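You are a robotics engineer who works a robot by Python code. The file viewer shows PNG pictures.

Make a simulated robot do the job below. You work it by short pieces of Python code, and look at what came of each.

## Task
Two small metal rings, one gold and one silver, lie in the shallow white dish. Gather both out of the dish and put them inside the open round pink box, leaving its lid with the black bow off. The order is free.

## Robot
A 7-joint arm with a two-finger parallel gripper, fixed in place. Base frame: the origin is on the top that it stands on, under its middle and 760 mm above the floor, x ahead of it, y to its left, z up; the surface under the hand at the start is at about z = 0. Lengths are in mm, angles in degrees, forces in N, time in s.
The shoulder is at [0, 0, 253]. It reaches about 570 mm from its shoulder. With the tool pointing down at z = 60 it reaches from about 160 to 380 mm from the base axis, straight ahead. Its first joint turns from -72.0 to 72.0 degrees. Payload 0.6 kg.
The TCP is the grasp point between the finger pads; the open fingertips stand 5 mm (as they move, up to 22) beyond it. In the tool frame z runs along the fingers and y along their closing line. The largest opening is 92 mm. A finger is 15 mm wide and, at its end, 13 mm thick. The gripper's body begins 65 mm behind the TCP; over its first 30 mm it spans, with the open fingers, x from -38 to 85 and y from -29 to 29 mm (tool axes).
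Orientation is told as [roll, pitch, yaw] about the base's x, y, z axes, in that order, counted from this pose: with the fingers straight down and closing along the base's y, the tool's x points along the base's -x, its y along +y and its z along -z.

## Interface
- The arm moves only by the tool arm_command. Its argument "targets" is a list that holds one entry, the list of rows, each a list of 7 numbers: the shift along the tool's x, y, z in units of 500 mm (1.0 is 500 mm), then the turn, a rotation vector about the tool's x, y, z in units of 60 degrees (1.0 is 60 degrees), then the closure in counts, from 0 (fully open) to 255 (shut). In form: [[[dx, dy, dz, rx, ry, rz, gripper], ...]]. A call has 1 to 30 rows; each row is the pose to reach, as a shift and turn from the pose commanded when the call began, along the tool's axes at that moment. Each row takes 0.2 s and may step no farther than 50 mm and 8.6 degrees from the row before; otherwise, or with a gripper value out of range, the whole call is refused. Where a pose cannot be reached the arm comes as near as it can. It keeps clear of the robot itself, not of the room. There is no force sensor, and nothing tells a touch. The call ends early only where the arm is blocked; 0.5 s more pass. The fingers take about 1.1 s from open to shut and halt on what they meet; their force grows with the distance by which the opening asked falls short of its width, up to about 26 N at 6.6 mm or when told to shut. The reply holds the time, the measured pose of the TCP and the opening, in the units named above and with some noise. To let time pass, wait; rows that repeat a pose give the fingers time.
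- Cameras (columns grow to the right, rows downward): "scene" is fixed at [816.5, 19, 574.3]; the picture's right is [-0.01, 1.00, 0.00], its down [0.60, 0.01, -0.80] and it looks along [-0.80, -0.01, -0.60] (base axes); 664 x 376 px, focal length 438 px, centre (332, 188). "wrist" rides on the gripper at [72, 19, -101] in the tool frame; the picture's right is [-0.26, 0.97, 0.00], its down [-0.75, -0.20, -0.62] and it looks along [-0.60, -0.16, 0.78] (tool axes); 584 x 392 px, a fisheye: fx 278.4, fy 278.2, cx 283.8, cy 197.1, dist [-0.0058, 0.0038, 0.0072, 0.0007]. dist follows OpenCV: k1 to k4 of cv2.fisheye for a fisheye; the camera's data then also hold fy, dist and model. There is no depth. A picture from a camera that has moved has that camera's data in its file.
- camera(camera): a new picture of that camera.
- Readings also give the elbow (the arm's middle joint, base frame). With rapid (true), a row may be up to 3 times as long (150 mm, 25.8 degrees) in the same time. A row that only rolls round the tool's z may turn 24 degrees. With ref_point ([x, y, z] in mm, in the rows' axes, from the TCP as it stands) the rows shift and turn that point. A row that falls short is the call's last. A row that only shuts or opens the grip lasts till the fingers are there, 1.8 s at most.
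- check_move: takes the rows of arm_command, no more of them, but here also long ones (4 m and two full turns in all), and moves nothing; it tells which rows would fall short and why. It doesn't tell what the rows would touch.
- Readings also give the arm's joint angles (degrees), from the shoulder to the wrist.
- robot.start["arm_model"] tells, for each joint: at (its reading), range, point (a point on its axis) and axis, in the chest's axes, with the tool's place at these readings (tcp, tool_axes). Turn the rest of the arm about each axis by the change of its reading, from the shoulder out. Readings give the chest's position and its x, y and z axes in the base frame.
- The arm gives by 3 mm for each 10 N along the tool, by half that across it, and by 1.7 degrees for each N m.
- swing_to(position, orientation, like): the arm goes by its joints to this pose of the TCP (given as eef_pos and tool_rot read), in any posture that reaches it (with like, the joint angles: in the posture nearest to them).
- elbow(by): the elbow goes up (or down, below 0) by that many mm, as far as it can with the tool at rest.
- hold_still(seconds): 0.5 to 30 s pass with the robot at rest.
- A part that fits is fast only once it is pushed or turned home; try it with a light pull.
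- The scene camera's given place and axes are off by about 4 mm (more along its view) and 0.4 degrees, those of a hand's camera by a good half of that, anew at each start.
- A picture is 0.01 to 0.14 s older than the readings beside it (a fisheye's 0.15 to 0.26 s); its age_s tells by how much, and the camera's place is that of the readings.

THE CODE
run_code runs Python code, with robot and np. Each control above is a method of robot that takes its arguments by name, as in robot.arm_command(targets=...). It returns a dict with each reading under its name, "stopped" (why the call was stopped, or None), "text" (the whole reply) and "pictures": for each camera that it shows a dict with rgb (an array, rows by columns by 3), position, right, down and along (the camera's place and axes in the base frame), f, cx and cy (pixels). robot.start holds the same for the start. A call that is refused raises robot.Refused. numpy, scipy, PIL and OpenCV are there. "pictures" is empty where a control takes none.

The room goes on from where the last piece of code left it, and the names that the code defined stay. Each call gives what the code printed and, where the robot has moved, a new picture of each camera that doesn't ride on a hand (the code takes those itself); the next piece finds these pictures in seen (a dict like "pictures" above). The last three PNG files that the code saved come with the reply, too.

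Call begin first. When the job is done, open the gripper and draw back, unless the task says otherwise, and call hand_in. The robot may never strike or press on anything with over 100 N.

Request:
begin()

```text
The code runs in /workdir/runs/start0.
time_s: 0.0
eef_pos: [246.6, 38.5, 273.6]
tool_rot: [-0.1, 0.0, 0.0]
width: 91.9
joint angles: [-9.0, 11.0, 0.0, 79.1, -0.5, 89.8, 9.5]
elbow: [57.1, 10.9, 435.8]
chest position: [-0.3, 0.7, 253.1]
chest axes: [[1.0, 0.0, 0.0], [0.0, 1.0, 0.0], [0.0, 0.0, 1.0]]
at 0 s; pictures: scene
```

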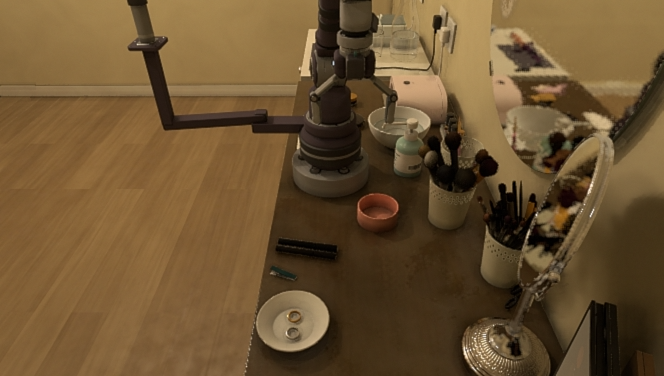

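```python
import numpy as np, cv2
from PIL import Image
print({k:v for k,v in robot.start.items() if k not in('pictures',)})
s=robot.start['pictures']
print({k:{a:(b if a!='rgb' else b.shape) for a,b in v.items()} for k,v in s.items()})
r=robot.camera(camera='wrist')
print({k:{a:(b if a!='rgb' else b.shape) for a,b in v.items()} for k,v in r['pictures'].items()})
def save(img,name,sc=2):
    Image.fromarray(cv2.resize(img,None,fx=sc,fy=sc,interpolation=cv2.INTER_CUBIC)).save(name)
save(r['pictures']['wrist']['rgb'],'w.png')
save(s['scene']['rgb'],'s.png')
```

```text
{'stopped': None, 'text': 'time_s: 0.0\neef_pos: [246.6, 38.5, 273.6]\ntool_rot: [-0.1, 0.0, 0.0]\nwidth: 91.9\njoint angles: [-9.0, 11.0, 0.0, 79.1, -0.5, 89.8, 9.5]\nelbow: [57.1, 10.9, 435.8]\nchest position: [-0.3, 0.7, 253.1]\nchest axes: [[1.0, 0.0, 0.0], [0.0, 1.0, 0.0], [0.0, 0.0, 1.0]]', 'time_s': 0.0, 'eef_pos': [246.6, 38.5, 273.6], 'tool_rot': [-0.1, 0.0, 0.0], 'width': 91.9, 'joint angles': [-9.0, 11.0, 0.0, 79.1, -0.5, 89.8, 9.5], 'elbow': [57.1, 10.9, 435.8], 'chest position': [-0.3, 0.7, 253.1], 'chest axes': [[1.0, 0.0, 0.0], [0.0, 1.0, 0.0], [0.0, 0.0, 1.0]], 'arm_model': {'at': [-8.97, 11.03, -0.01, 79.12, -0.55, 89.85, 9.51], 'range': [[-69.0, 69.0], [-84.0, 118.0], [-147.0, 147.0], [2.0, 147.0], [-84.0, 84.0], [-115.0, 115.0], [-172.0, 172.0]], 'point': [[0.0, 0.0, -103.0], [0.0, 0.0, 0.0], [10.8, 1.7, 56.0], [57.8, 9.1, 182.2], [199.0, 31.4, 204.4], [245.5, 39.2, 204.3], [245.5, 39.2, 146.3]], 'axis': [[0.0, 0.0, -1.0], [-0.1559, 0.9878, 0.0], [0.189, 0.0298, 0.9815], [-0.1557, 0.9878, 0.0], [-0.0026, -0.0004, -1.0], [-0.1652, 0.9863, 0.0], [0.0, 0.0, -1.0]], 'slides': [False, False, False, False, False, False, False], 'tcp': [245.5, 39.2, 20.3], 'tool_axes': [[-1.0, 0.0001, 0.0], [0.0001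, 1.0, 0.0], [0.0, 0.0, -1.0]]}}
{'scene': {'position': array([816.5,  19. , 574.3]), 'right': array([-0.0142,  0.9999,  0.    ]), 'down': array([ 0.5993,  0.0085, -0.8005]), 'along': array([-0.8004, -0.0114, -0.5994]), 'f': 438.4, 'cx': 332.0, 'cy': 188.0, 'age_s': 0.117, 'rgb': (376, 664, 3)}, 'wrist': {'position': array([174.7,  59. , 376.8]), 'right': array([2.623e-01, 9.650e-01, 6.000e-04]), 'down': array([ 0.7531, -0.2051,  0.6251]), 'along': array([ 0.6034, -0.1635, -0.7805]), 'f': 278.4, 'cx': 283.8, 'cy': 197.1, 'fy': 278.2, 'dist': array([-0.0058,  0.0038,  0.0072,  0.0007]), 'model': 'fisheye', 'age_s': 0.196, 'rgb': (392, 584, 3)}}
{'wrist': {'position': array([174.7,  59. , 376.8]), 'right': array([2.623e-01, 9.650e-01, 6.000e-04]), 'down': array([ 0.7531, -0.2051,  0.6251]), 'along': array([ 0.6034, -0.1635, -0.7805]), 'f': 278.4, 'cx': 283.8, 'cy': 197.1, 'fy': 278.2, 'dist': array([-0.0058,  0.0038,  0.0072,  0.0007]), 'model': 'fisheye', 'age_s': 0.196, 'rgb': (392, 584, 3)}}
at 0 s; pictures: w.png, s.png
```

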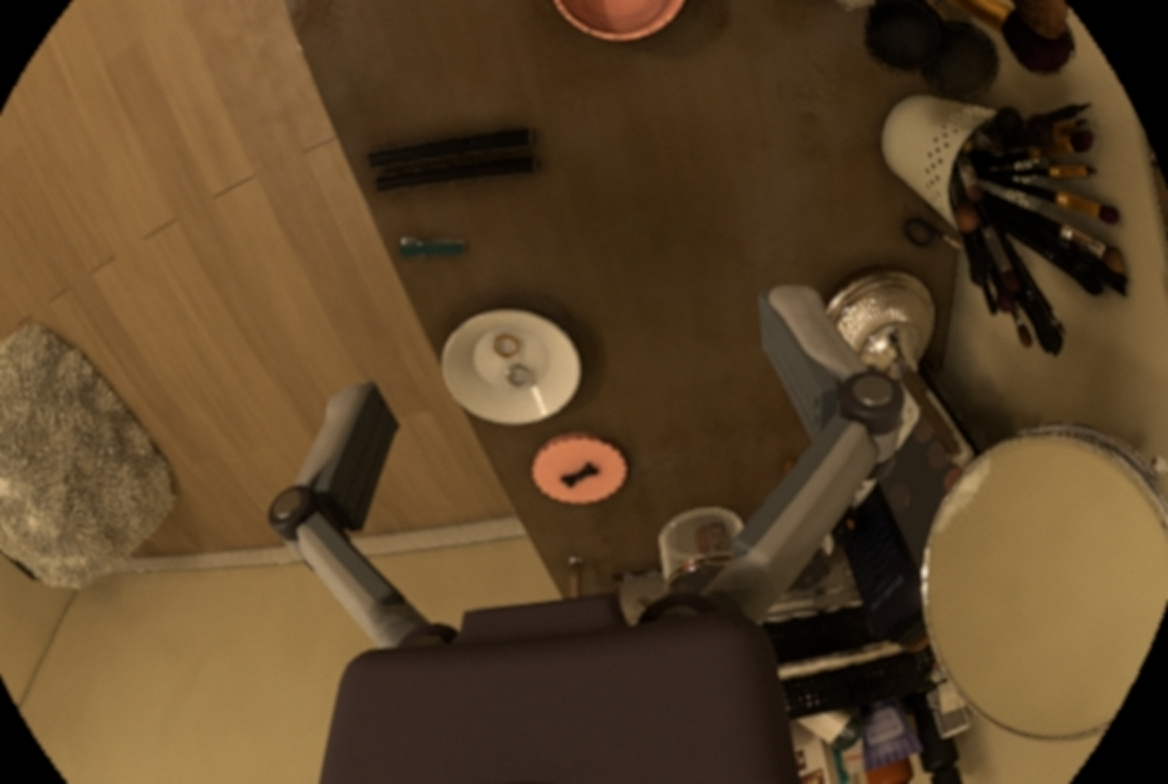

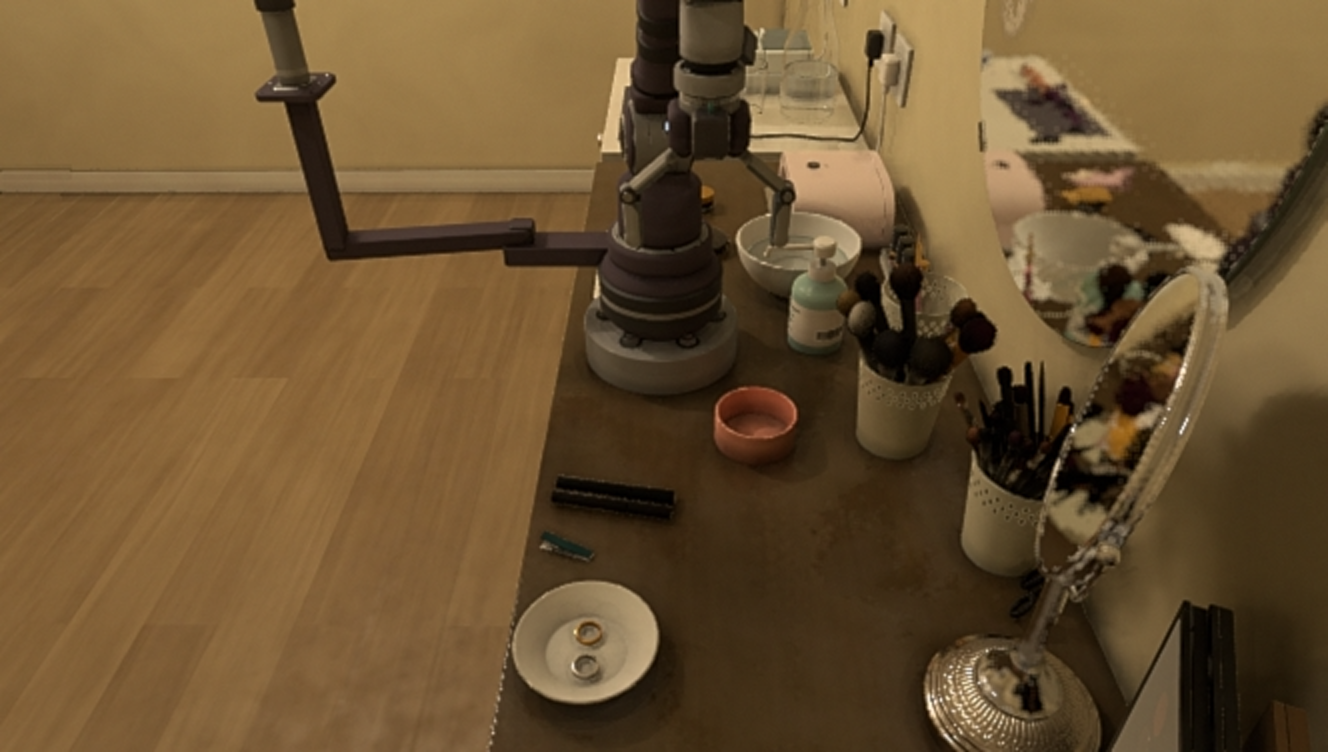

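```python
from scipy.spatial.transform import Rotation as Ro
def ray(c,u,v):
    if c.get('model')=='fisheye':
        K=np.array([[c['f'],0,c['cx']],[0,c['fy'],c['cy']],[0,0,1.]])
        p=cv2.fisheye.undistortPoints(np.array([[[u,v]]],float),K,np.array(c['dist'],float))[0,0]
    else:
        p=np.array([(u-c['cx'])/c['f'],(v-c['cy'])/c['f']])
    d=np.array(c['right'])*p[0]+np.array(c['down'])*p[1]+np.array(c['along'])
    return np.array(c['position'],float),d/np.linalg.norm(d)
def onz(c,u,v,z):
    o,d=ray(c,u,v); return o+d*(z-o[2])/d[2]
def proj(c,P):
    P=np.atleast_2d(P)-np.array(c['position'])
    q=np.stack([P@c['right'],P@c['down'],P@c['along']],1)
    if c.get('model')=='fisheye':
        r=np.hypot(q[:,0],q[:,1]); th=np.arctan2(r,q[:,2]); k=c['dist']
        td=th*(1+k[0]*th**2+k[1]*th**4+k[2]*th**6+k[3]*th**8)
        return np.stack([c['cx']+c['f']*td*q[:,0]/r,c['cy']+c['fy']*td*q[:,1]/r],1)
    return np.stack([c['cx']+c['f']*q[:,0]/q[:,2],c['cy']+c['f']*q[:,1]/q[:,2]],1)
def tri(rays):
    A=np.zeros((3,3));b=np.zeros(3)
    for o,d in rays:
        M=np.eye(3)-np.outer(d,d);A+=M;b+=M@o
    p=np.linalg.solve(A,b)
    return p,[round(float(np.linalg.norm(np.cross(p-o,d))),2) for o,d in rays]
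np.set_printoptions(precision=2,suppress=True)
S0=s['scene'];W0=r['pictures']['wrist']
for n,a,b in [('gold',(588,632),(506,345)),('silver',(585,666),(518,376)),('dishrim',(586,641),(511,366))]:
    print(n,tri([ray(S0,a[0]/2-.25,a[1]/2-.25),ray(W0,b[0]/2-.25,b[1]/2-.25)]))
for z in (0,20,30,40): print('box',z,onz(S0,378,205,z),onz(S0,357,205,z),onz(S0,399,205,z))
print(onz(S0,378,232,0))
print('lid',onz(W0,290,235,10))
def crop(img,u,v,w,h,name,sc=6):
    u0=max(0,int(u-w/2));v0=max(0,int(v-h/2))
    save(img[v0:v0+h,u0:u0+w],name,sc);return u0,v0
print(crop(S0['rgb'],293,320,100,90,'a.png',8))
print(crop(S0['rgb'],378,212,100,90,'b.png',8))
```

```text
gold (array([394.76, -48.44,  13.04]), [2.64, 2.64])
silver (array([425.61, -48.3 ,  13.92]), [2.92, 2.92])
dishrim (array([409.38, -48.35,  21.74]), [2.74, 2.74])
box 0 [107.19 104.49   0.  ] [107.81  60.86   0.  ] [106.57 148.12   0.  ]
box 20 [131.89 101.51  20.  ] [132.49  59.4   20.  ] [131.29 143.62  20.  ]
box 30 [144.24 100.02  30.  ] [144.83  58.67  30.  ] [143.65 141.38  30.  ]
box 40 [156.59  98.53  40.  ] [157.17  57.94  40.  ] [156.02 139.13  40.  ]
[189.82  98.73   0.  ]
lid [550.88 -30.75  10.  ]
(243, 275)
(328, 167)
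at 0 s; pictures: a.png, b.png
```

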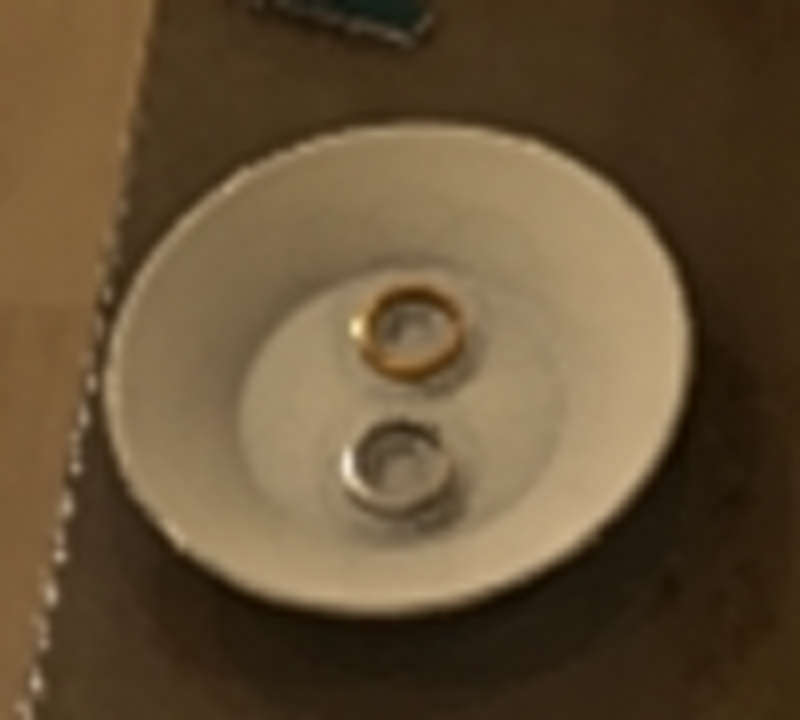

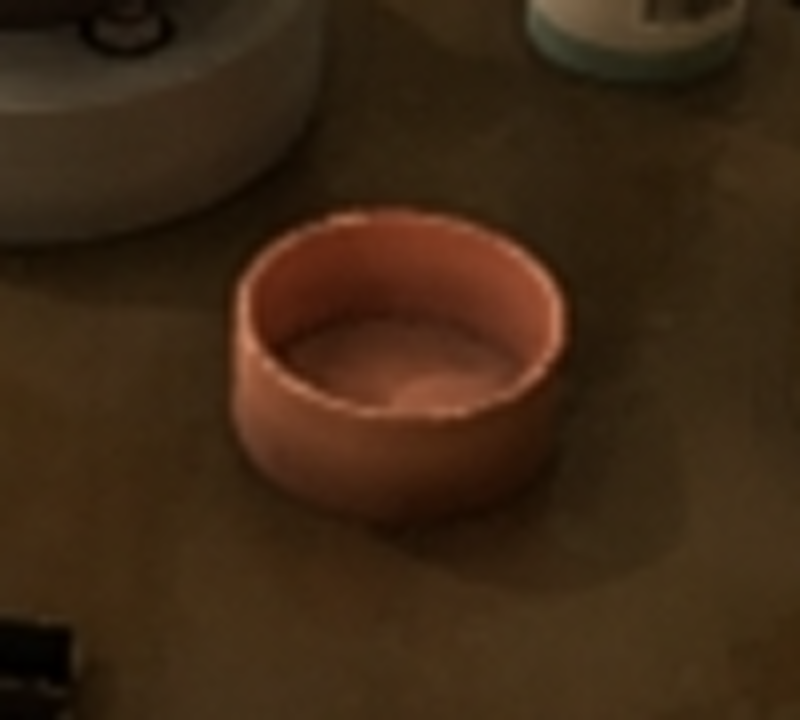

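```python
R0=np.diag([-1.,1,-1])
def Rof(rpy): return Ro.from_euler('xyz',rpy,degrees=True).as_matrix()@R0
def rpyof(R): return Ro.from_matrix(R@R0.T).as_euler('xyz',degrees=True)
cmd={'p':np.array([245.5,39.2,273.4]),'R':Rof([0,0,0]),'g':0}
last={'r':robot.start}
def mkrows(p,R,g,step=25,astep=5,p0=None,Rs=None):
    p0=cmd['p'];Rs=cmd['R']
    dp=Rs.T@(np.array(p,float)-p0); rv=Ro.from_matrix(Rs.T@R).as_rotvec(degrees=True)
    n=int(max(1,np.ceil(np.linalg.norm(dp)/step),np.ceil(np.linalg.norm(rv)/astep)))
    return [[*(dp*t/500),*(rv*t/60),g] for t in np.arange(1,n+1)/n]
def show(r):
    print('t',r['time_s'],'pos',r['eef_pos'],'rot',r['tool_rot'],'w',r['width'],'J',r['joint angles'],'stop',r['stopped'])
def check(p,rpy):
    rows=mkrows(p,Rof(rpy),cmd['g'],step=45,astep=8)
    r=robot.check_move(targets=[[list(map(float,x)) for x in rows]])
    print(p,rpy,'->',r['text'])
def move(p,rpy=None,g=None,step=25,astep=5,extra=0):
    R=cmd['R'] if rpy is None else Rof(rpy)
    g=cmd['g'] if g is None else g
    rows=mkrows(p,R,g,step,astep); rows+= [rows[-1]]*extra
    assert len(rows)<=30,len(rows)
    r=robot.arm_command(targets=[[list(map(float,x)) for x in rows]])
    cmd.update(p=np.array(p,float),R=R,g=g); last['r']=r
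    show(r)
    if r['stopped']: print(r['text'])
    return r
for p,o in [([360,-45,120],[0,0,0]),([395,-48,25],[0,-10,0]),([395,-48,25],[0,-15,0]),([425,-48,25],[0,-15,0]),([425,-48,25],[0,-20,0]),([425,-48,25],[0,-25,0]),([150,99,30],[0,0,30]),([150,99,100],[0,0,30]),([150,99,30],[0,0,0])]:
    check(p,o)
```

```text
[360, -45, 120] [0, 0, 0] -> every row is in reach
[395, -48, 25] [0, -10, 0] -> every row is in reach
[395, -48, 25] [0, -15, 0] -> every row is in reach
[425, -48, 25] [0, -15, 0] -> every row is in reach
[425, -48, 25] [0, -20, 0] -> every row is in reach
[425, -48, 25] [0, -25, 0] -> every row is in reach
[150, 99, 30] [0, 0, 30] -> every row is in reach
[150, 99, 100] [0, 0, 30] -> every row is in reach
[150, 99, 30] [0, 0, 0] -> every row is in reach
at 0 s; pictures: scene
```

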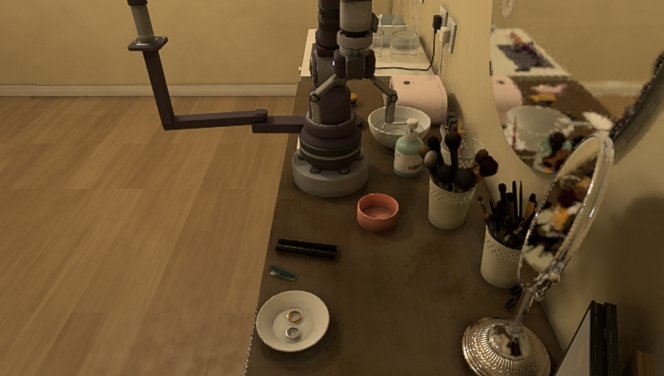

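```python
for p,o in [([425,-48,25],[0,-12,0]),([425,-48,25],[0,-10,0]),([425,-48,25],[0,-8,0]),([395,-48,25],[0,-5,0]),([395,-48,25],[0,0,0])]:
    check(p,o)
def wrist(name='w.png',sc=2):
    robot.hold_still(seconds=0.5)
    r=robot.camera(camera='wrist'); c=r['pictures']['wrist']; c['tcp']=np.array(r['eef_pos']) if 'eef_pos' in r else None; c['rot']=r.get('tool_rot'); c['w']=r.get('width')
    if name: save(c['rgb'],name,sc)
    return c
move([330,-48,200],[0,0,0])
W1=wrist('w1.png')
move([350,-48,100],[0,0,0])
W2=wrist('w2.png')
print(W2['position'],W2['tcp'])
```

```text
[425, -48, 25] [0, -12, 0] -> would fall short: row 8 (row 8: the arm is stretched; short by 16.0 mm and 1.0 degrees; no clear posture reaches the last pose from here; it does with the tool turned by [0.0, -15.0, 0.0] degrees about the base axes)
[425, -48, 25] [0, -10, 0] -> would fall short: row 8 (row 8: the arm is stretched; short by 27.0 mm and 1.0 degrees; no clear posture reaches the last pose from here; it does with the tool turned by [0.0, -15.0, 0.0] degrees about the base axes)
[425, -48, 25] [0, -8, 0] -> would fall short: row 8 (row 8: the arm is stretched; short by 36.0 mm and 1.0 degrees; no clear posture reaches the last pose from here; it does with the tool turned by [0.0, -30.0, 0.0] degrees about the base axes)
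[395, -48, 25] [0, -5, 0] -> every row is in reach
[395, -48, 25] [0, 0, 0] -> would fall short: row 7 (row 7: the arm is stretched; short by 26.0 mm and 0.0 degrees; no clear posture reaches the last pose from here; it does with the tool turned by [0.0, -15.0, 0.0] degrees about the base axes)
t 1.9 pos [330.0, -47.9, 197.2] rot [-0.1, 0.1, 0.0] w 91.9 J [8.6, 41.4, -1.2, 55.1, -7.3, 83.5, -2.3] stop None
t 4.0 pos [348.3, -48.7, 98.1] rot [-0.1, 0.1, 0.0] w 91.9 J [7.1, 56.0, -3.3, 58.4, -6.7, 65.6, -2.9] stop None
[278.1 -29.8 201.4] None
at 4 s; pictures: scene, w1.png, w2.png
```

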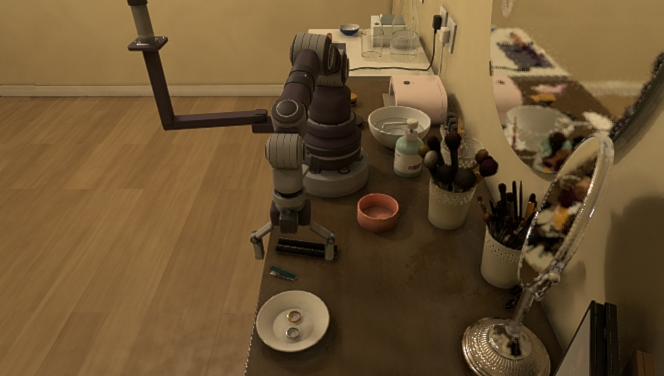

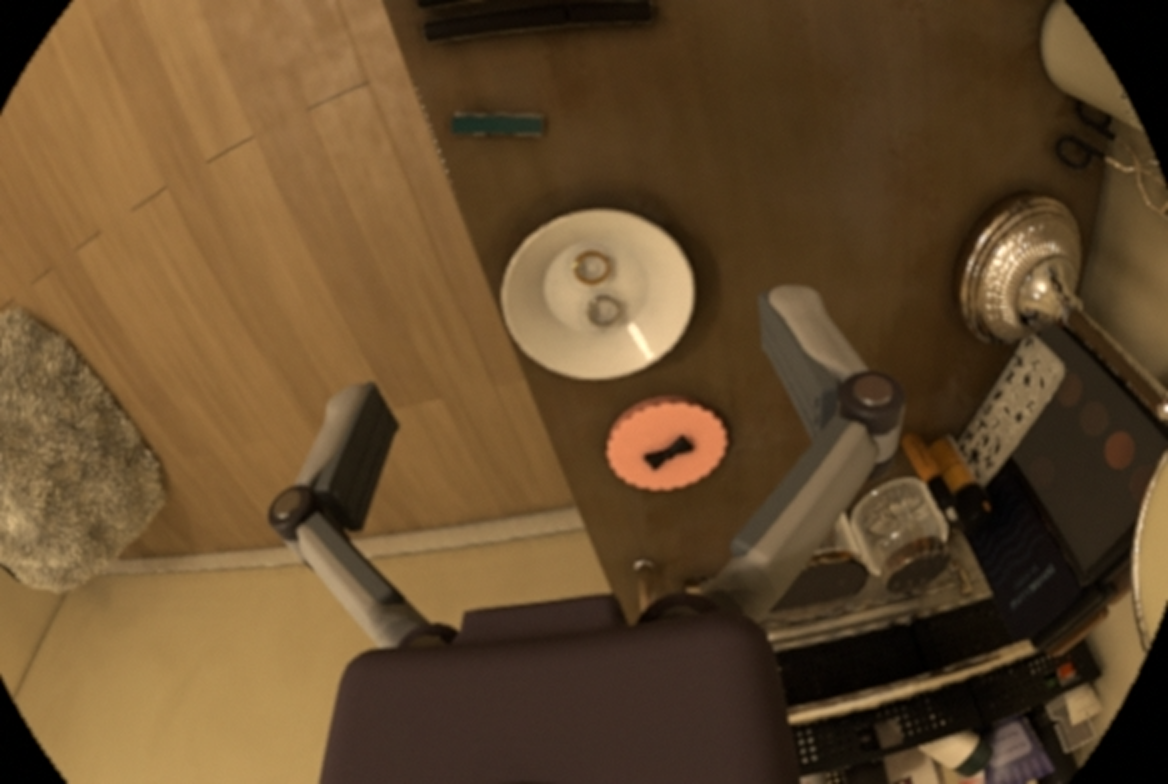

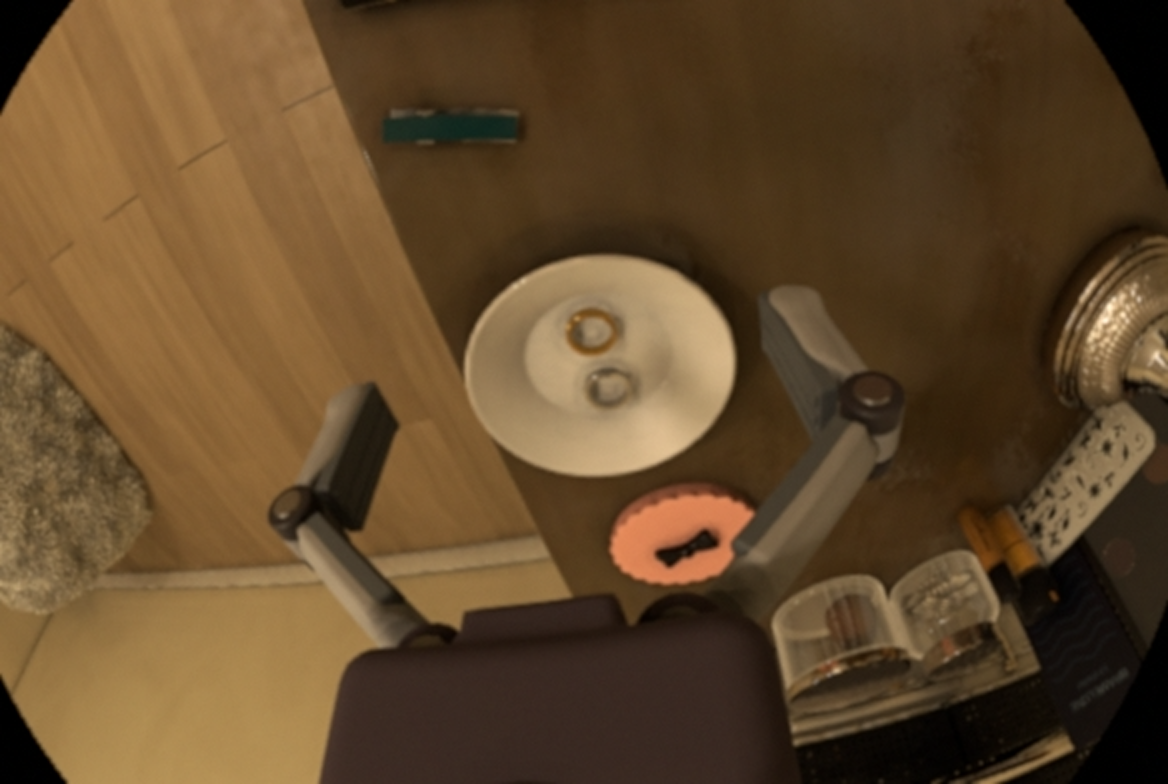

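```python
def wrist(name='w.png',sc=2):
    h=robot.hold_still(seconds=0.5)
    r=robot.camera(camera='wrist'); c=r['pictures']['wrist']; c['tcp']=np.array(h['eef_pos']); c['rot']=h['tool_rot']; c['w']=h['width']
    if name: save(c['rgb'],name,sc)
    return c
def grip(g,n=2):
    r=robot.arm_command(targets=[[[0,0,0,0,0,0,g]]*n]); cmd['g']=g; show(r); return r
move([365,10,80],[0,0,0]); W3=wrist('w3.png')
move([360,-95,80],[0,0,0]); W4=wrist('w4.png')
move([365,-48,70],[0,0,0]); W5=wrist('w5.png')
```

```text
t 5.6 pos [364.6, 9.5, 80.1] rot [-0.1, 0.0, 0.0] w 91.9 J [-1.7, 64.0, -0.9, 48.6, -1.9, 67.4, 3.0] stop None
t 7.7 pos [359.9, -97.5, 79.4] rot [0.0, 0.0, 0.0] w 91.9 J [15.3, 69.1, -2.8, 38.8, -8.8, 72.0, -8.0] stop None
t 9.2 pos [364.2, -47.8, 69.3] rot [-0.2, 0.0, 0.0] w 91.9 J [7.3, 67.2, -2.4, 45.4, -5.7, 67.3, -2.9] stop None
at 10 s; pictures: scene, w3.png, w4.png, w5.png
```

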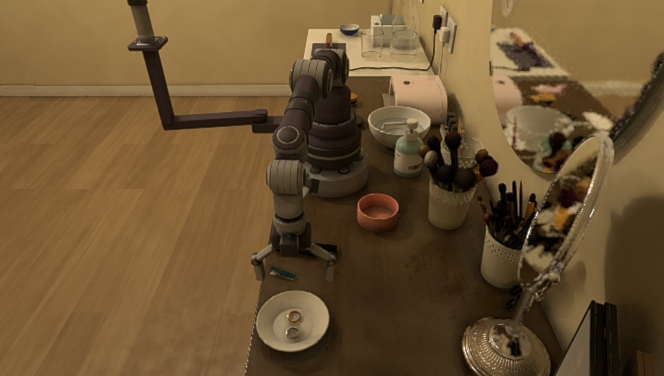

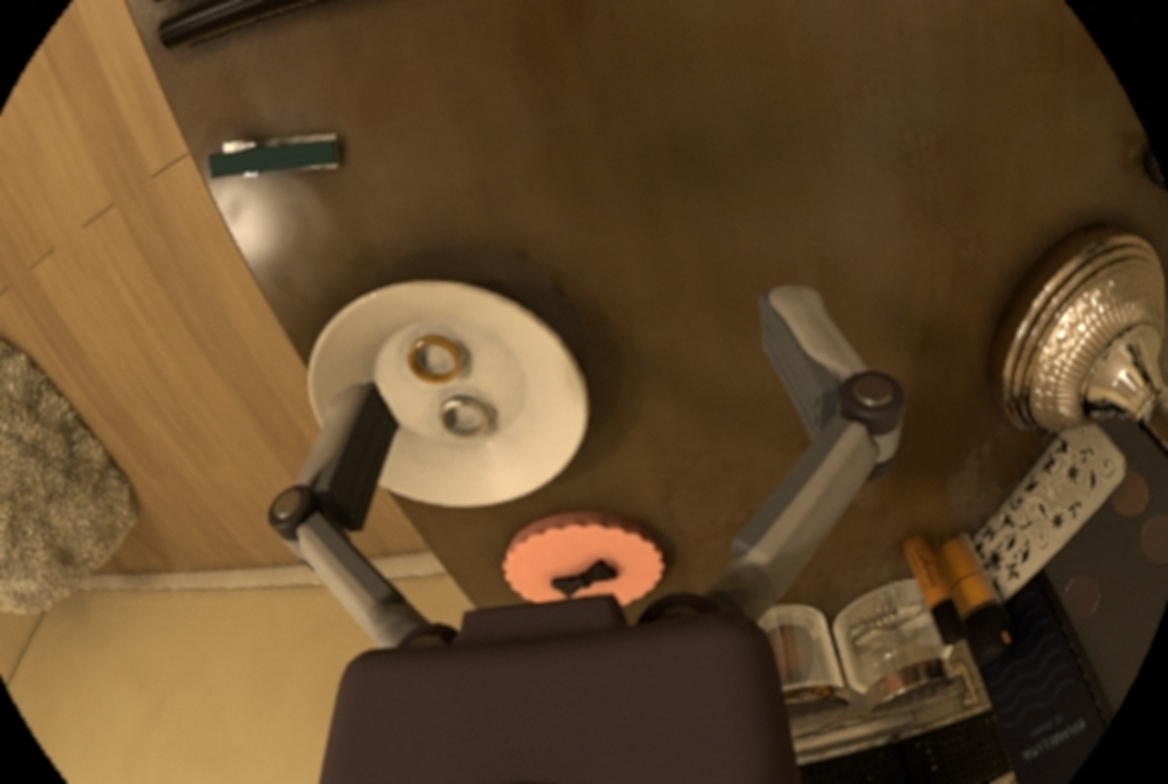

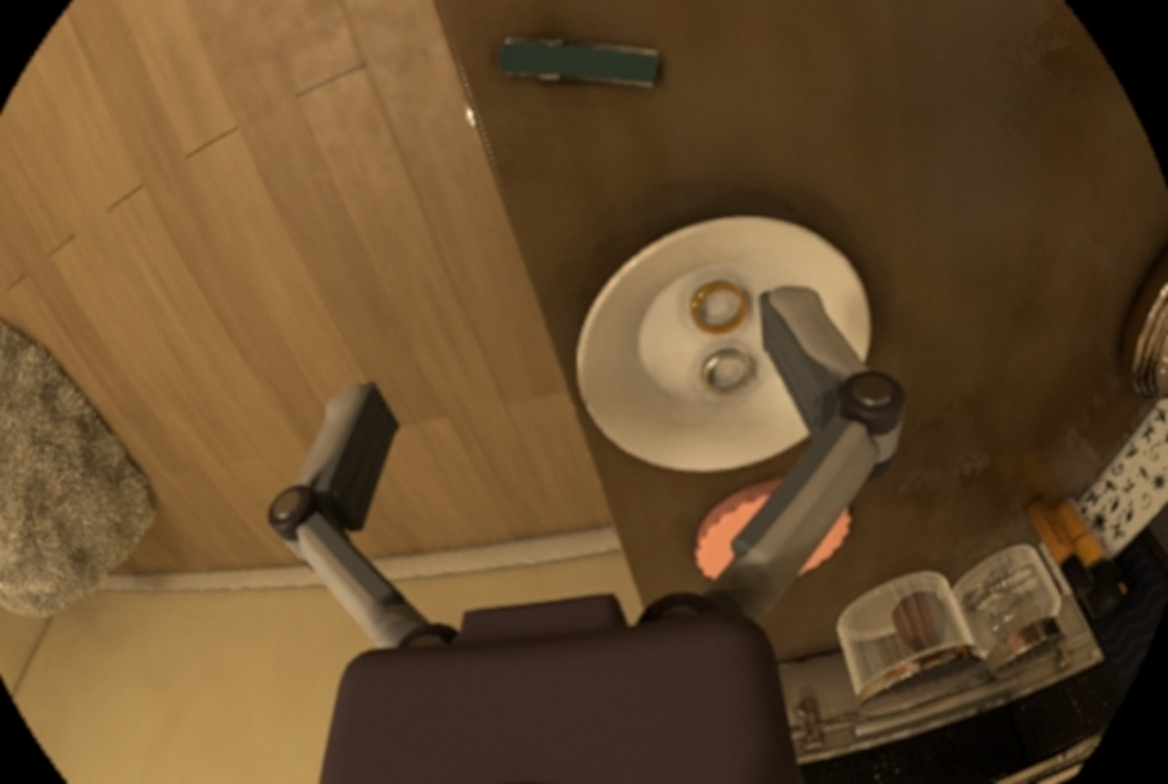

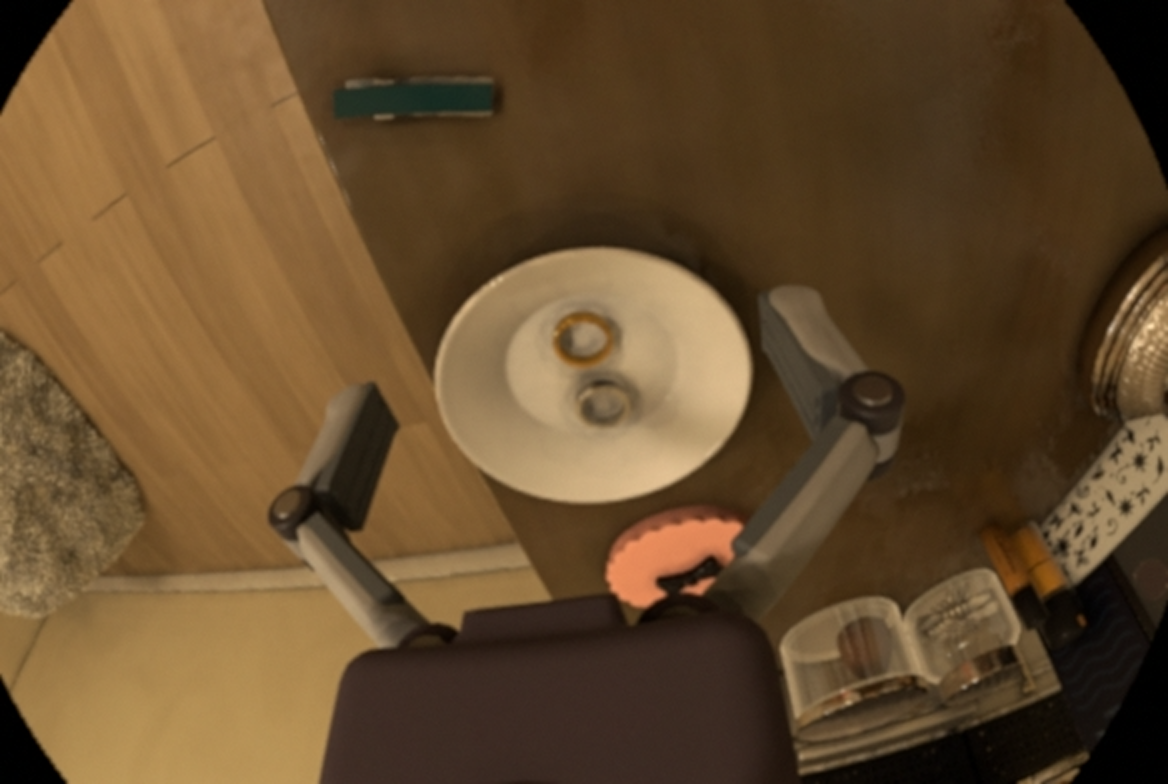

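```python
def R2(c,u,v): return ray(c,u/2-.25,v/2-.25)
Ws=[W0,W1,W2,W3,W4,W5]
gold=[(506,345),(593,267),(592,331),(436,358),(719,307),(584,339)]
silv=[(518,376),(605,311),(608,387),(464,416),(728,370),(603,402)]
for n,L in(('gold',gold),('silver',silv)):
    print(n,tri([R2(c,*q) for c,q in zip(Ws,L)]))
    print(n,tri([R2(c,*q) for c,q in zip(Ws[2:],L[2:])]))
# rim fit
from scipy.optimize import least_squares
def rimpts(c,seed):
    g=cv2.cvtColor(c['rgb'],cv2.COLOR_RGB2GRAY).astype(float); b=c['rgb'][...,2].astype(np.float32)
    out=[]
    for a in np.radians(np.arange(0,360,6)):
        t=np.arange(20,110,.25); xs=seed[0]+t*np.cos(a); ys=seed[1]+t*np.sin(a)
        v=cv2.remap(b,xs[None].astype(np.float32),ys[None].astype(np.float32),cv2.INTER_LINEAR)[0]
        d=v[4:]-v[:-4]; i=np.argmin(d)
        if d[i]<-14: out.append((xs[i+2],ys[i+2]))
    return np.array(out)
rp=[(c,rimpts(c,proj(c,[409,-48,22])[0])) for c in (W1,W2,W3,W4,W5)]
rays=[ray(c,*q) for c,P in rp for q in P]
O=np.array([x[0] for x in rays]);D=np.array([x[1] for x in rays])
def f(x):
    P=O+D*((x[2]-O[:,2])/D[:,2])[:,None]
    return np.hypot(P[:,0]-x[0],P[:,1]-x[1])-x[3]
fit=least_squares(f,[409,-48,22,55],loss='cauchy',f_scale=.7);print('rim',fit.x,np.median(abs(fit.fun)))
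move([365,-48,90],[0,0,0])
F={}
for g in (160,190,255):
    grip(g); F[g]=wrist(f'g{g}.png'); F[g]['scene']=robot.camera(camera='scene')['pictures']['scene']; print(g,F[g]['w'])
```

```text
gold (array([395.87, -51.03,  11.31]), [0.66, 1.18, 0.76, 1.08, 1.22, 1.0])
gold (array([395.55, -50.63,  11.43]), [1.16, 0.74, 1.06, 0.71])
silver (array([425.65, -51.  ,  11.64]), [1.49, 1.4, 0.89, 0.81, 1.53, 1.71])
silver (array([424.28, -50.45,  12.39]), [1.36, 0.61, 0.98, 1.1])
rim [411.92 -52.41  24.02  55.12] 0.7718927904890869
t 10.5 pos [363.9, -47.6, 90.3] rot [-0.1, 0.0, 0.0] w 91.9 J [7.3, 64.2, -2.1, 44.9, -5.7, 70.8, -2.8] stop None
t 11.8 pos [363.9, -47.6, 90.4] rot [-0.1, 0.0, 0.0] w 35.0 J [7.3, 64.2, -2.1, 44.9, -5.7, 70.9, -2.8] stop None
160 35.0
t 13.3 pos [363.9, -47.6, 90.4] rot [-0.1, 0.0, 0.0] w 23.6 J [7.3, 64.2, -2.1, 44.9, -5.7, 70.9, -2.8] stop None
190 23.6
t 14.8 pos [363.9, -47.6, 90.4] rot [-0.1, 0.0, 0.0] w 0.0 J [7.3, 64.2, -2.1, 44.9, -5.7, 70.9, -2.8] stop None
255 0.0
at 15 s; pictures: scene, g160.png, g190.png, g255.png
```

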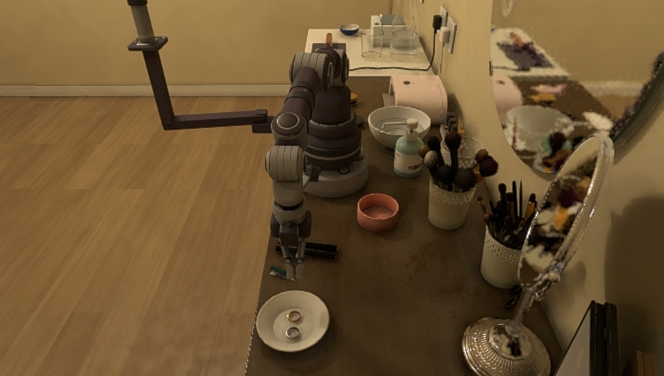

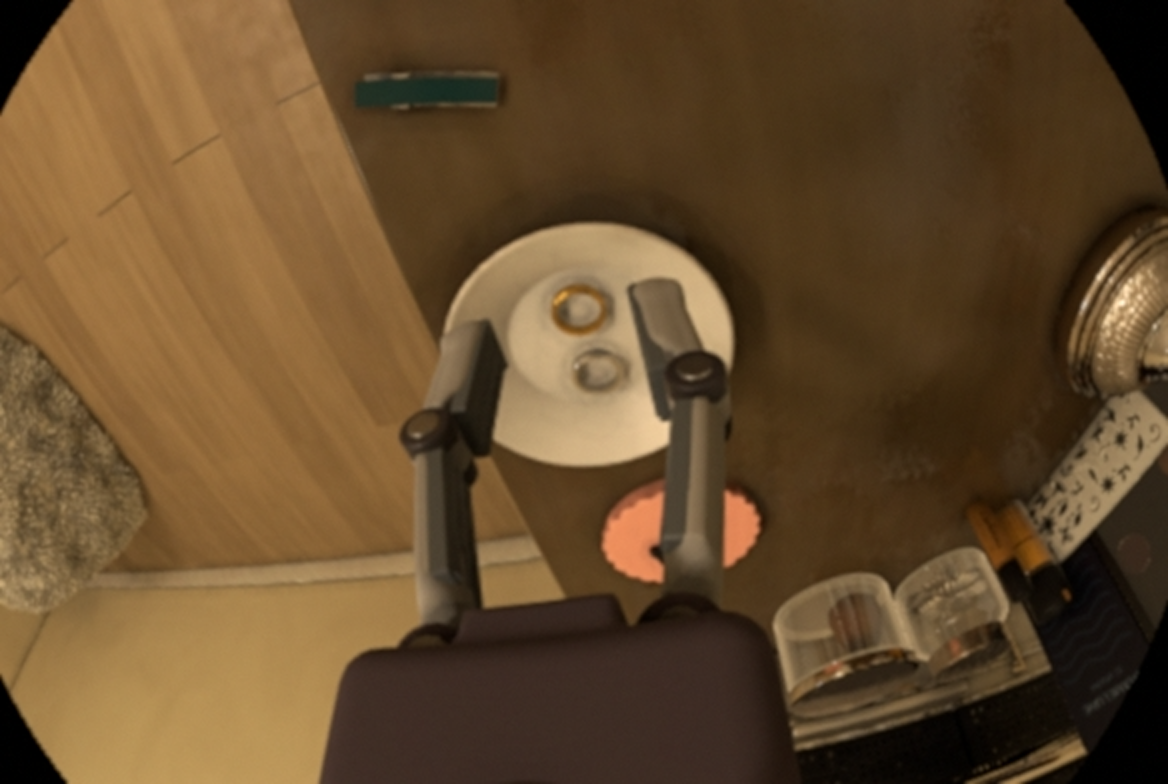

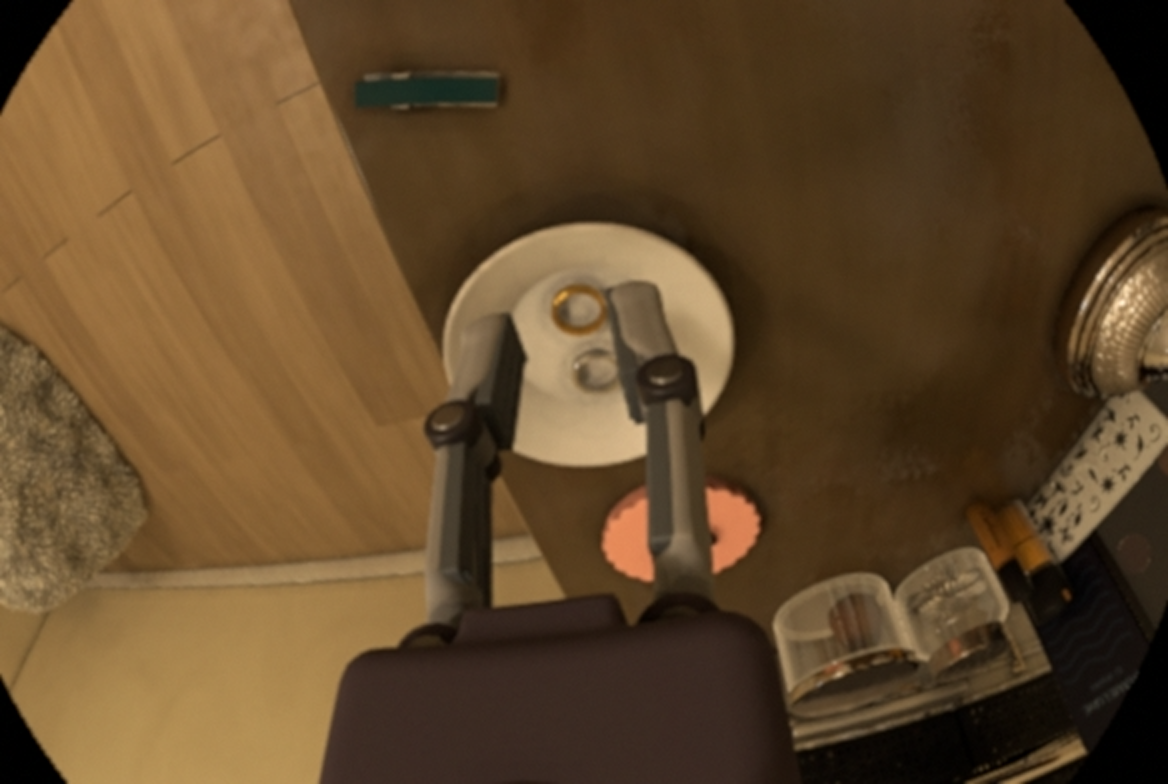

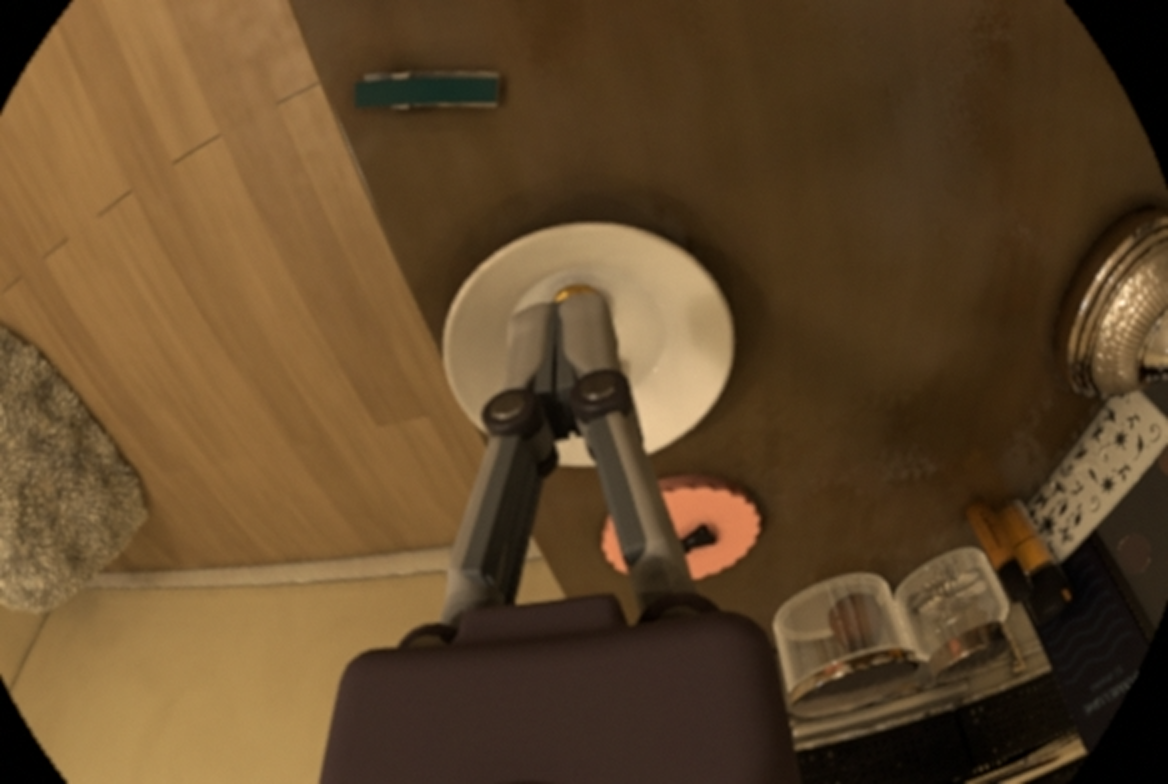

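```python
def toolray(c,u,v):
    o,d=R2(c,u,v); R=Rof(c['rot']); return R.T@(o-c['tcp']),R.T@d
def onplane(o,d,ax,val): return o+d*(val-o[ax])/d[ax]
for c,w,pts in [(W5,91.9,[(373,383,-1,1),(398,427,-1,-1),(762,296,1,1),(763,345,1,-1)]),(F[160],35,[(489,321,-1,1),(506,364,-1,-1),(629,288,1,1)]),(F[190],23.6,[(510,314,-1,1),(526,357,-1,-1),(607,290,1,1)]),(F[255],0,[(557,302,1,1)])]:
    for u,v,sy,sx in pts:
        o,d=toolray(c,u,v); print(w,sy,sx,'o',o,'x-plane',onplane(o,d,0,7.5*sx))
# floor circle
fl={1:[(545,290),(560,322),(570,252)],2:[(526,360),(540,395),(545,315),(668,352)],5:[(507,365),(520,405),(530,320),(677,358)],4:[(640,345),(660,388),(665,290)],3:[(376,372),(398,425),(395,335),(524,385)]}
rays=[R2(Ws[k],*q) for k,L in fl.items() for q in L]
O=np.array([x[0] for x in rays]);D=np.array([x[1] for x in rays])
fit=least_squares(f,[409,-48,8,30]);print('floor',fit.x,fit.fun)
for q in [(553,341),(614,337),(582,313),(586,366)]: print(onplane(*R2(W5,*q),2,11))
for q in [(577,404),(630,400)]: print(onplane(*R2(W5,*q),2,11))
print(crop(W5['rgb'],296,185,120,110,'a.png',8))
print(crop(W4['rgb'],360,170,120,110,'b.png',8))
sc=[F[g]['scene']['rgb'][215:300,255:330] for g in (160,190,255)]
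save(np.hstack(sc),'c.png',6)
```

```text
91.9 -1 1 o [  71.1    19.22 -102.43] x-plane [  7.5 -47.1   0.7]
91.9 -1 -1 o [  71.1    19.22 -102.43] x-plane [ -7.5  -47.54   1.02]
91.9 1 1 o [  71.1    19.22 -102.43] x-plane [ 7.5  45.44 -0.21]
91.9 1 -1 o [  71.1    19.22 -102.43] x-plane [-7.5  45.46  2.46]
35 -1 1 o [  70.     20.52 -103.34] x-plane [  7.5  -16.3   12.96]
35 -1 -1 o [  70.     20.52 -103.34] x-plane [ -7.5  -17.22  15.39]
35 1 1 o [  70.     20.52 -103.34] x-plane [ 7.5  18.59 12.82]
23.6 -1 1 o [  70.     20.52 -103.34] x-plane [  7.5  -10.92  13.84]
23.6 -1 -1 o [  70.     20.52 -103.34] x-plane [ -7.5  -11.75  16.52]
23.6 1 1 o [  70.     20.52 -103.34] x-plane [ 7.5  13.35 14.27]
0 1 1 o [  70.     20.52 -103.34] x-plane [ 7.5   0.99 14.11]
floor [411.68 -52.24  10.54  30.73] [ 0.48  1.61 -2.    0.24  0.88  0.9  -1.78 -0.17 -1.13  1.2   1.03 -1.47
 -0.87 -0.31 -0.59  0.25  1.24  0.48]
[392.97 -61.12  11.  ]
[396.84 -40.45  11.  ]
[384.76 -48.7   11.  ]
[406.25 -52.75  11.  ]
[422.39 -60.27  11.  ]
[425.72 -40.64  11.  ]
(236, 130)
(300, 115)
at 15 s; pictures: a.png, b.png, c.png
```

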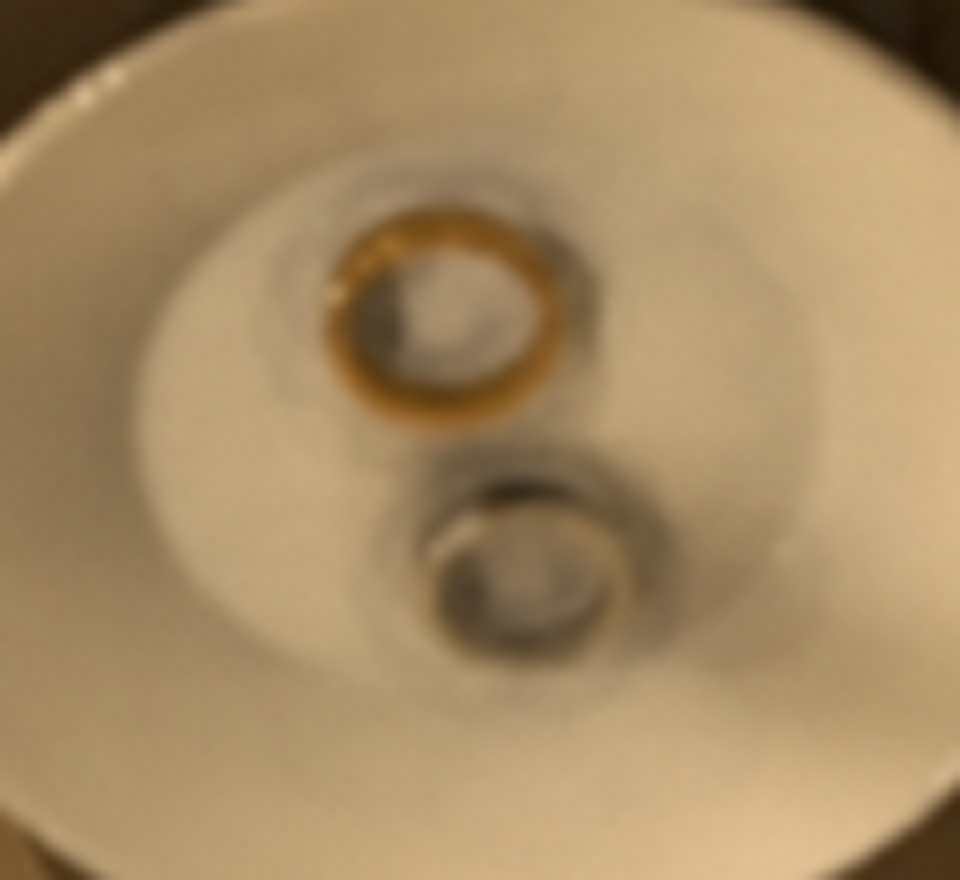

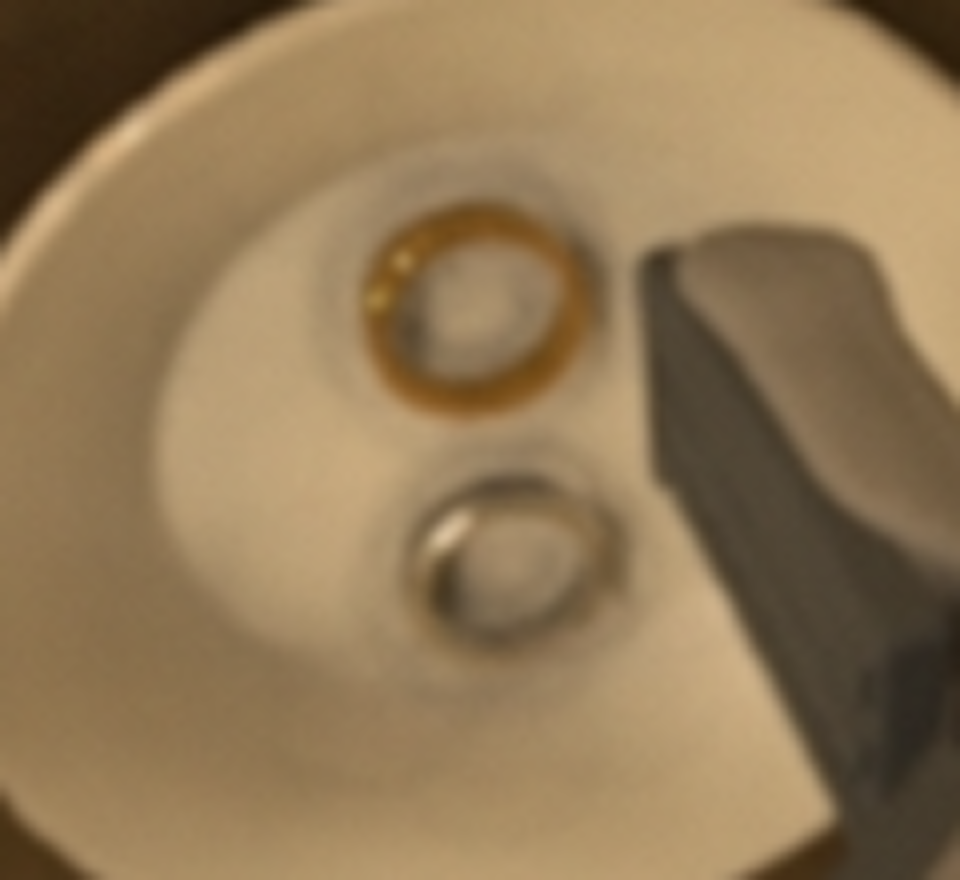

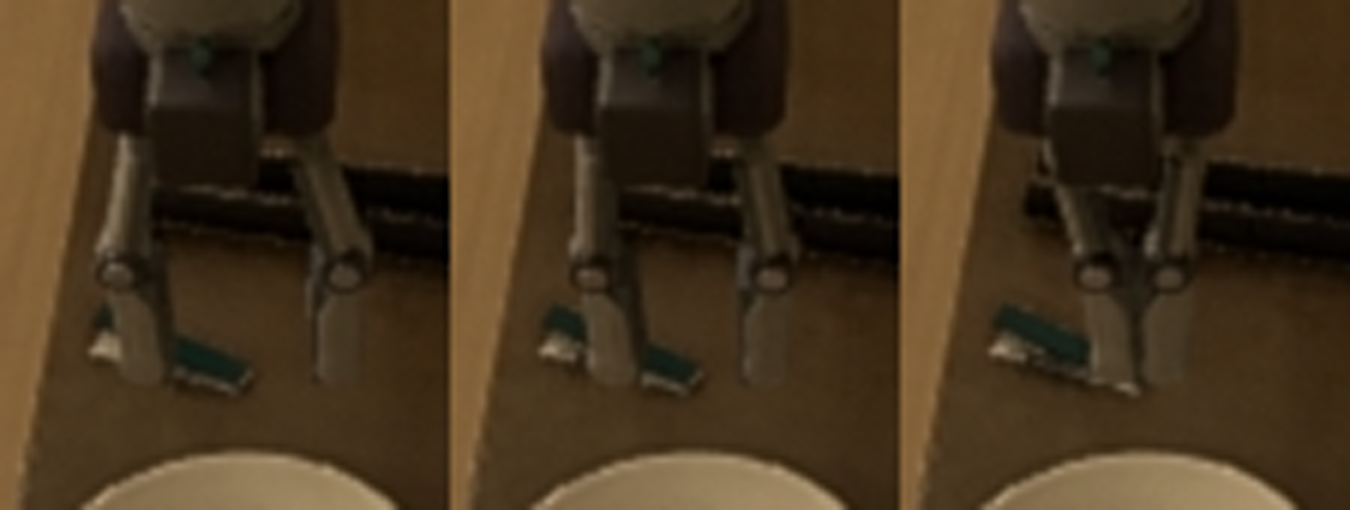

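```python
for n,a,b in [('brush1',(890,348),(905,35)),('brush2',(932,358),(960,58)),('brush3',(977,330),(1040,42))]:
    print(n,tri([R2(S0,*a),R2(W0,*b)]))
print('cup base',onz(S0,447,228,0),'bottle base',onz(S0,408,177,0))
move([330,-30,180],[0,0,0],g=178)
move([190,50,230],[0,0,0])
B1=wrist('b1.png')
```

```text
brush1 (array([200.87, 202.12, 145.39]), [0.47, 0.47])
brush2 (array([212.71, 234.88, 143.21]), [1.2, 1.2])
brush3 (array([201.97, 270.25, 163.55]), [2.49, 2.49])
cup base [176.43 233.94   0.  ] bottle base [  5.68 179.33   0.  ]
t 16.7 pos [330.1, -32.0, 181.1] rot [-0.1, 0.0, 0.0] w 27.9 J [5.3, 40.4, -2.0, 62.0, -5.9, 77.6, -1.0] stop None
t 18.8 pos [189.6, 47.1, 230.5] rot [-0.1, 0.0, 0.0] w 27.9 J [-10.4, -4.9, 3.4, 110.8, -0.9, 74.1, 14.7] stop None
at 19 s; pictures: scene, b1.png
```

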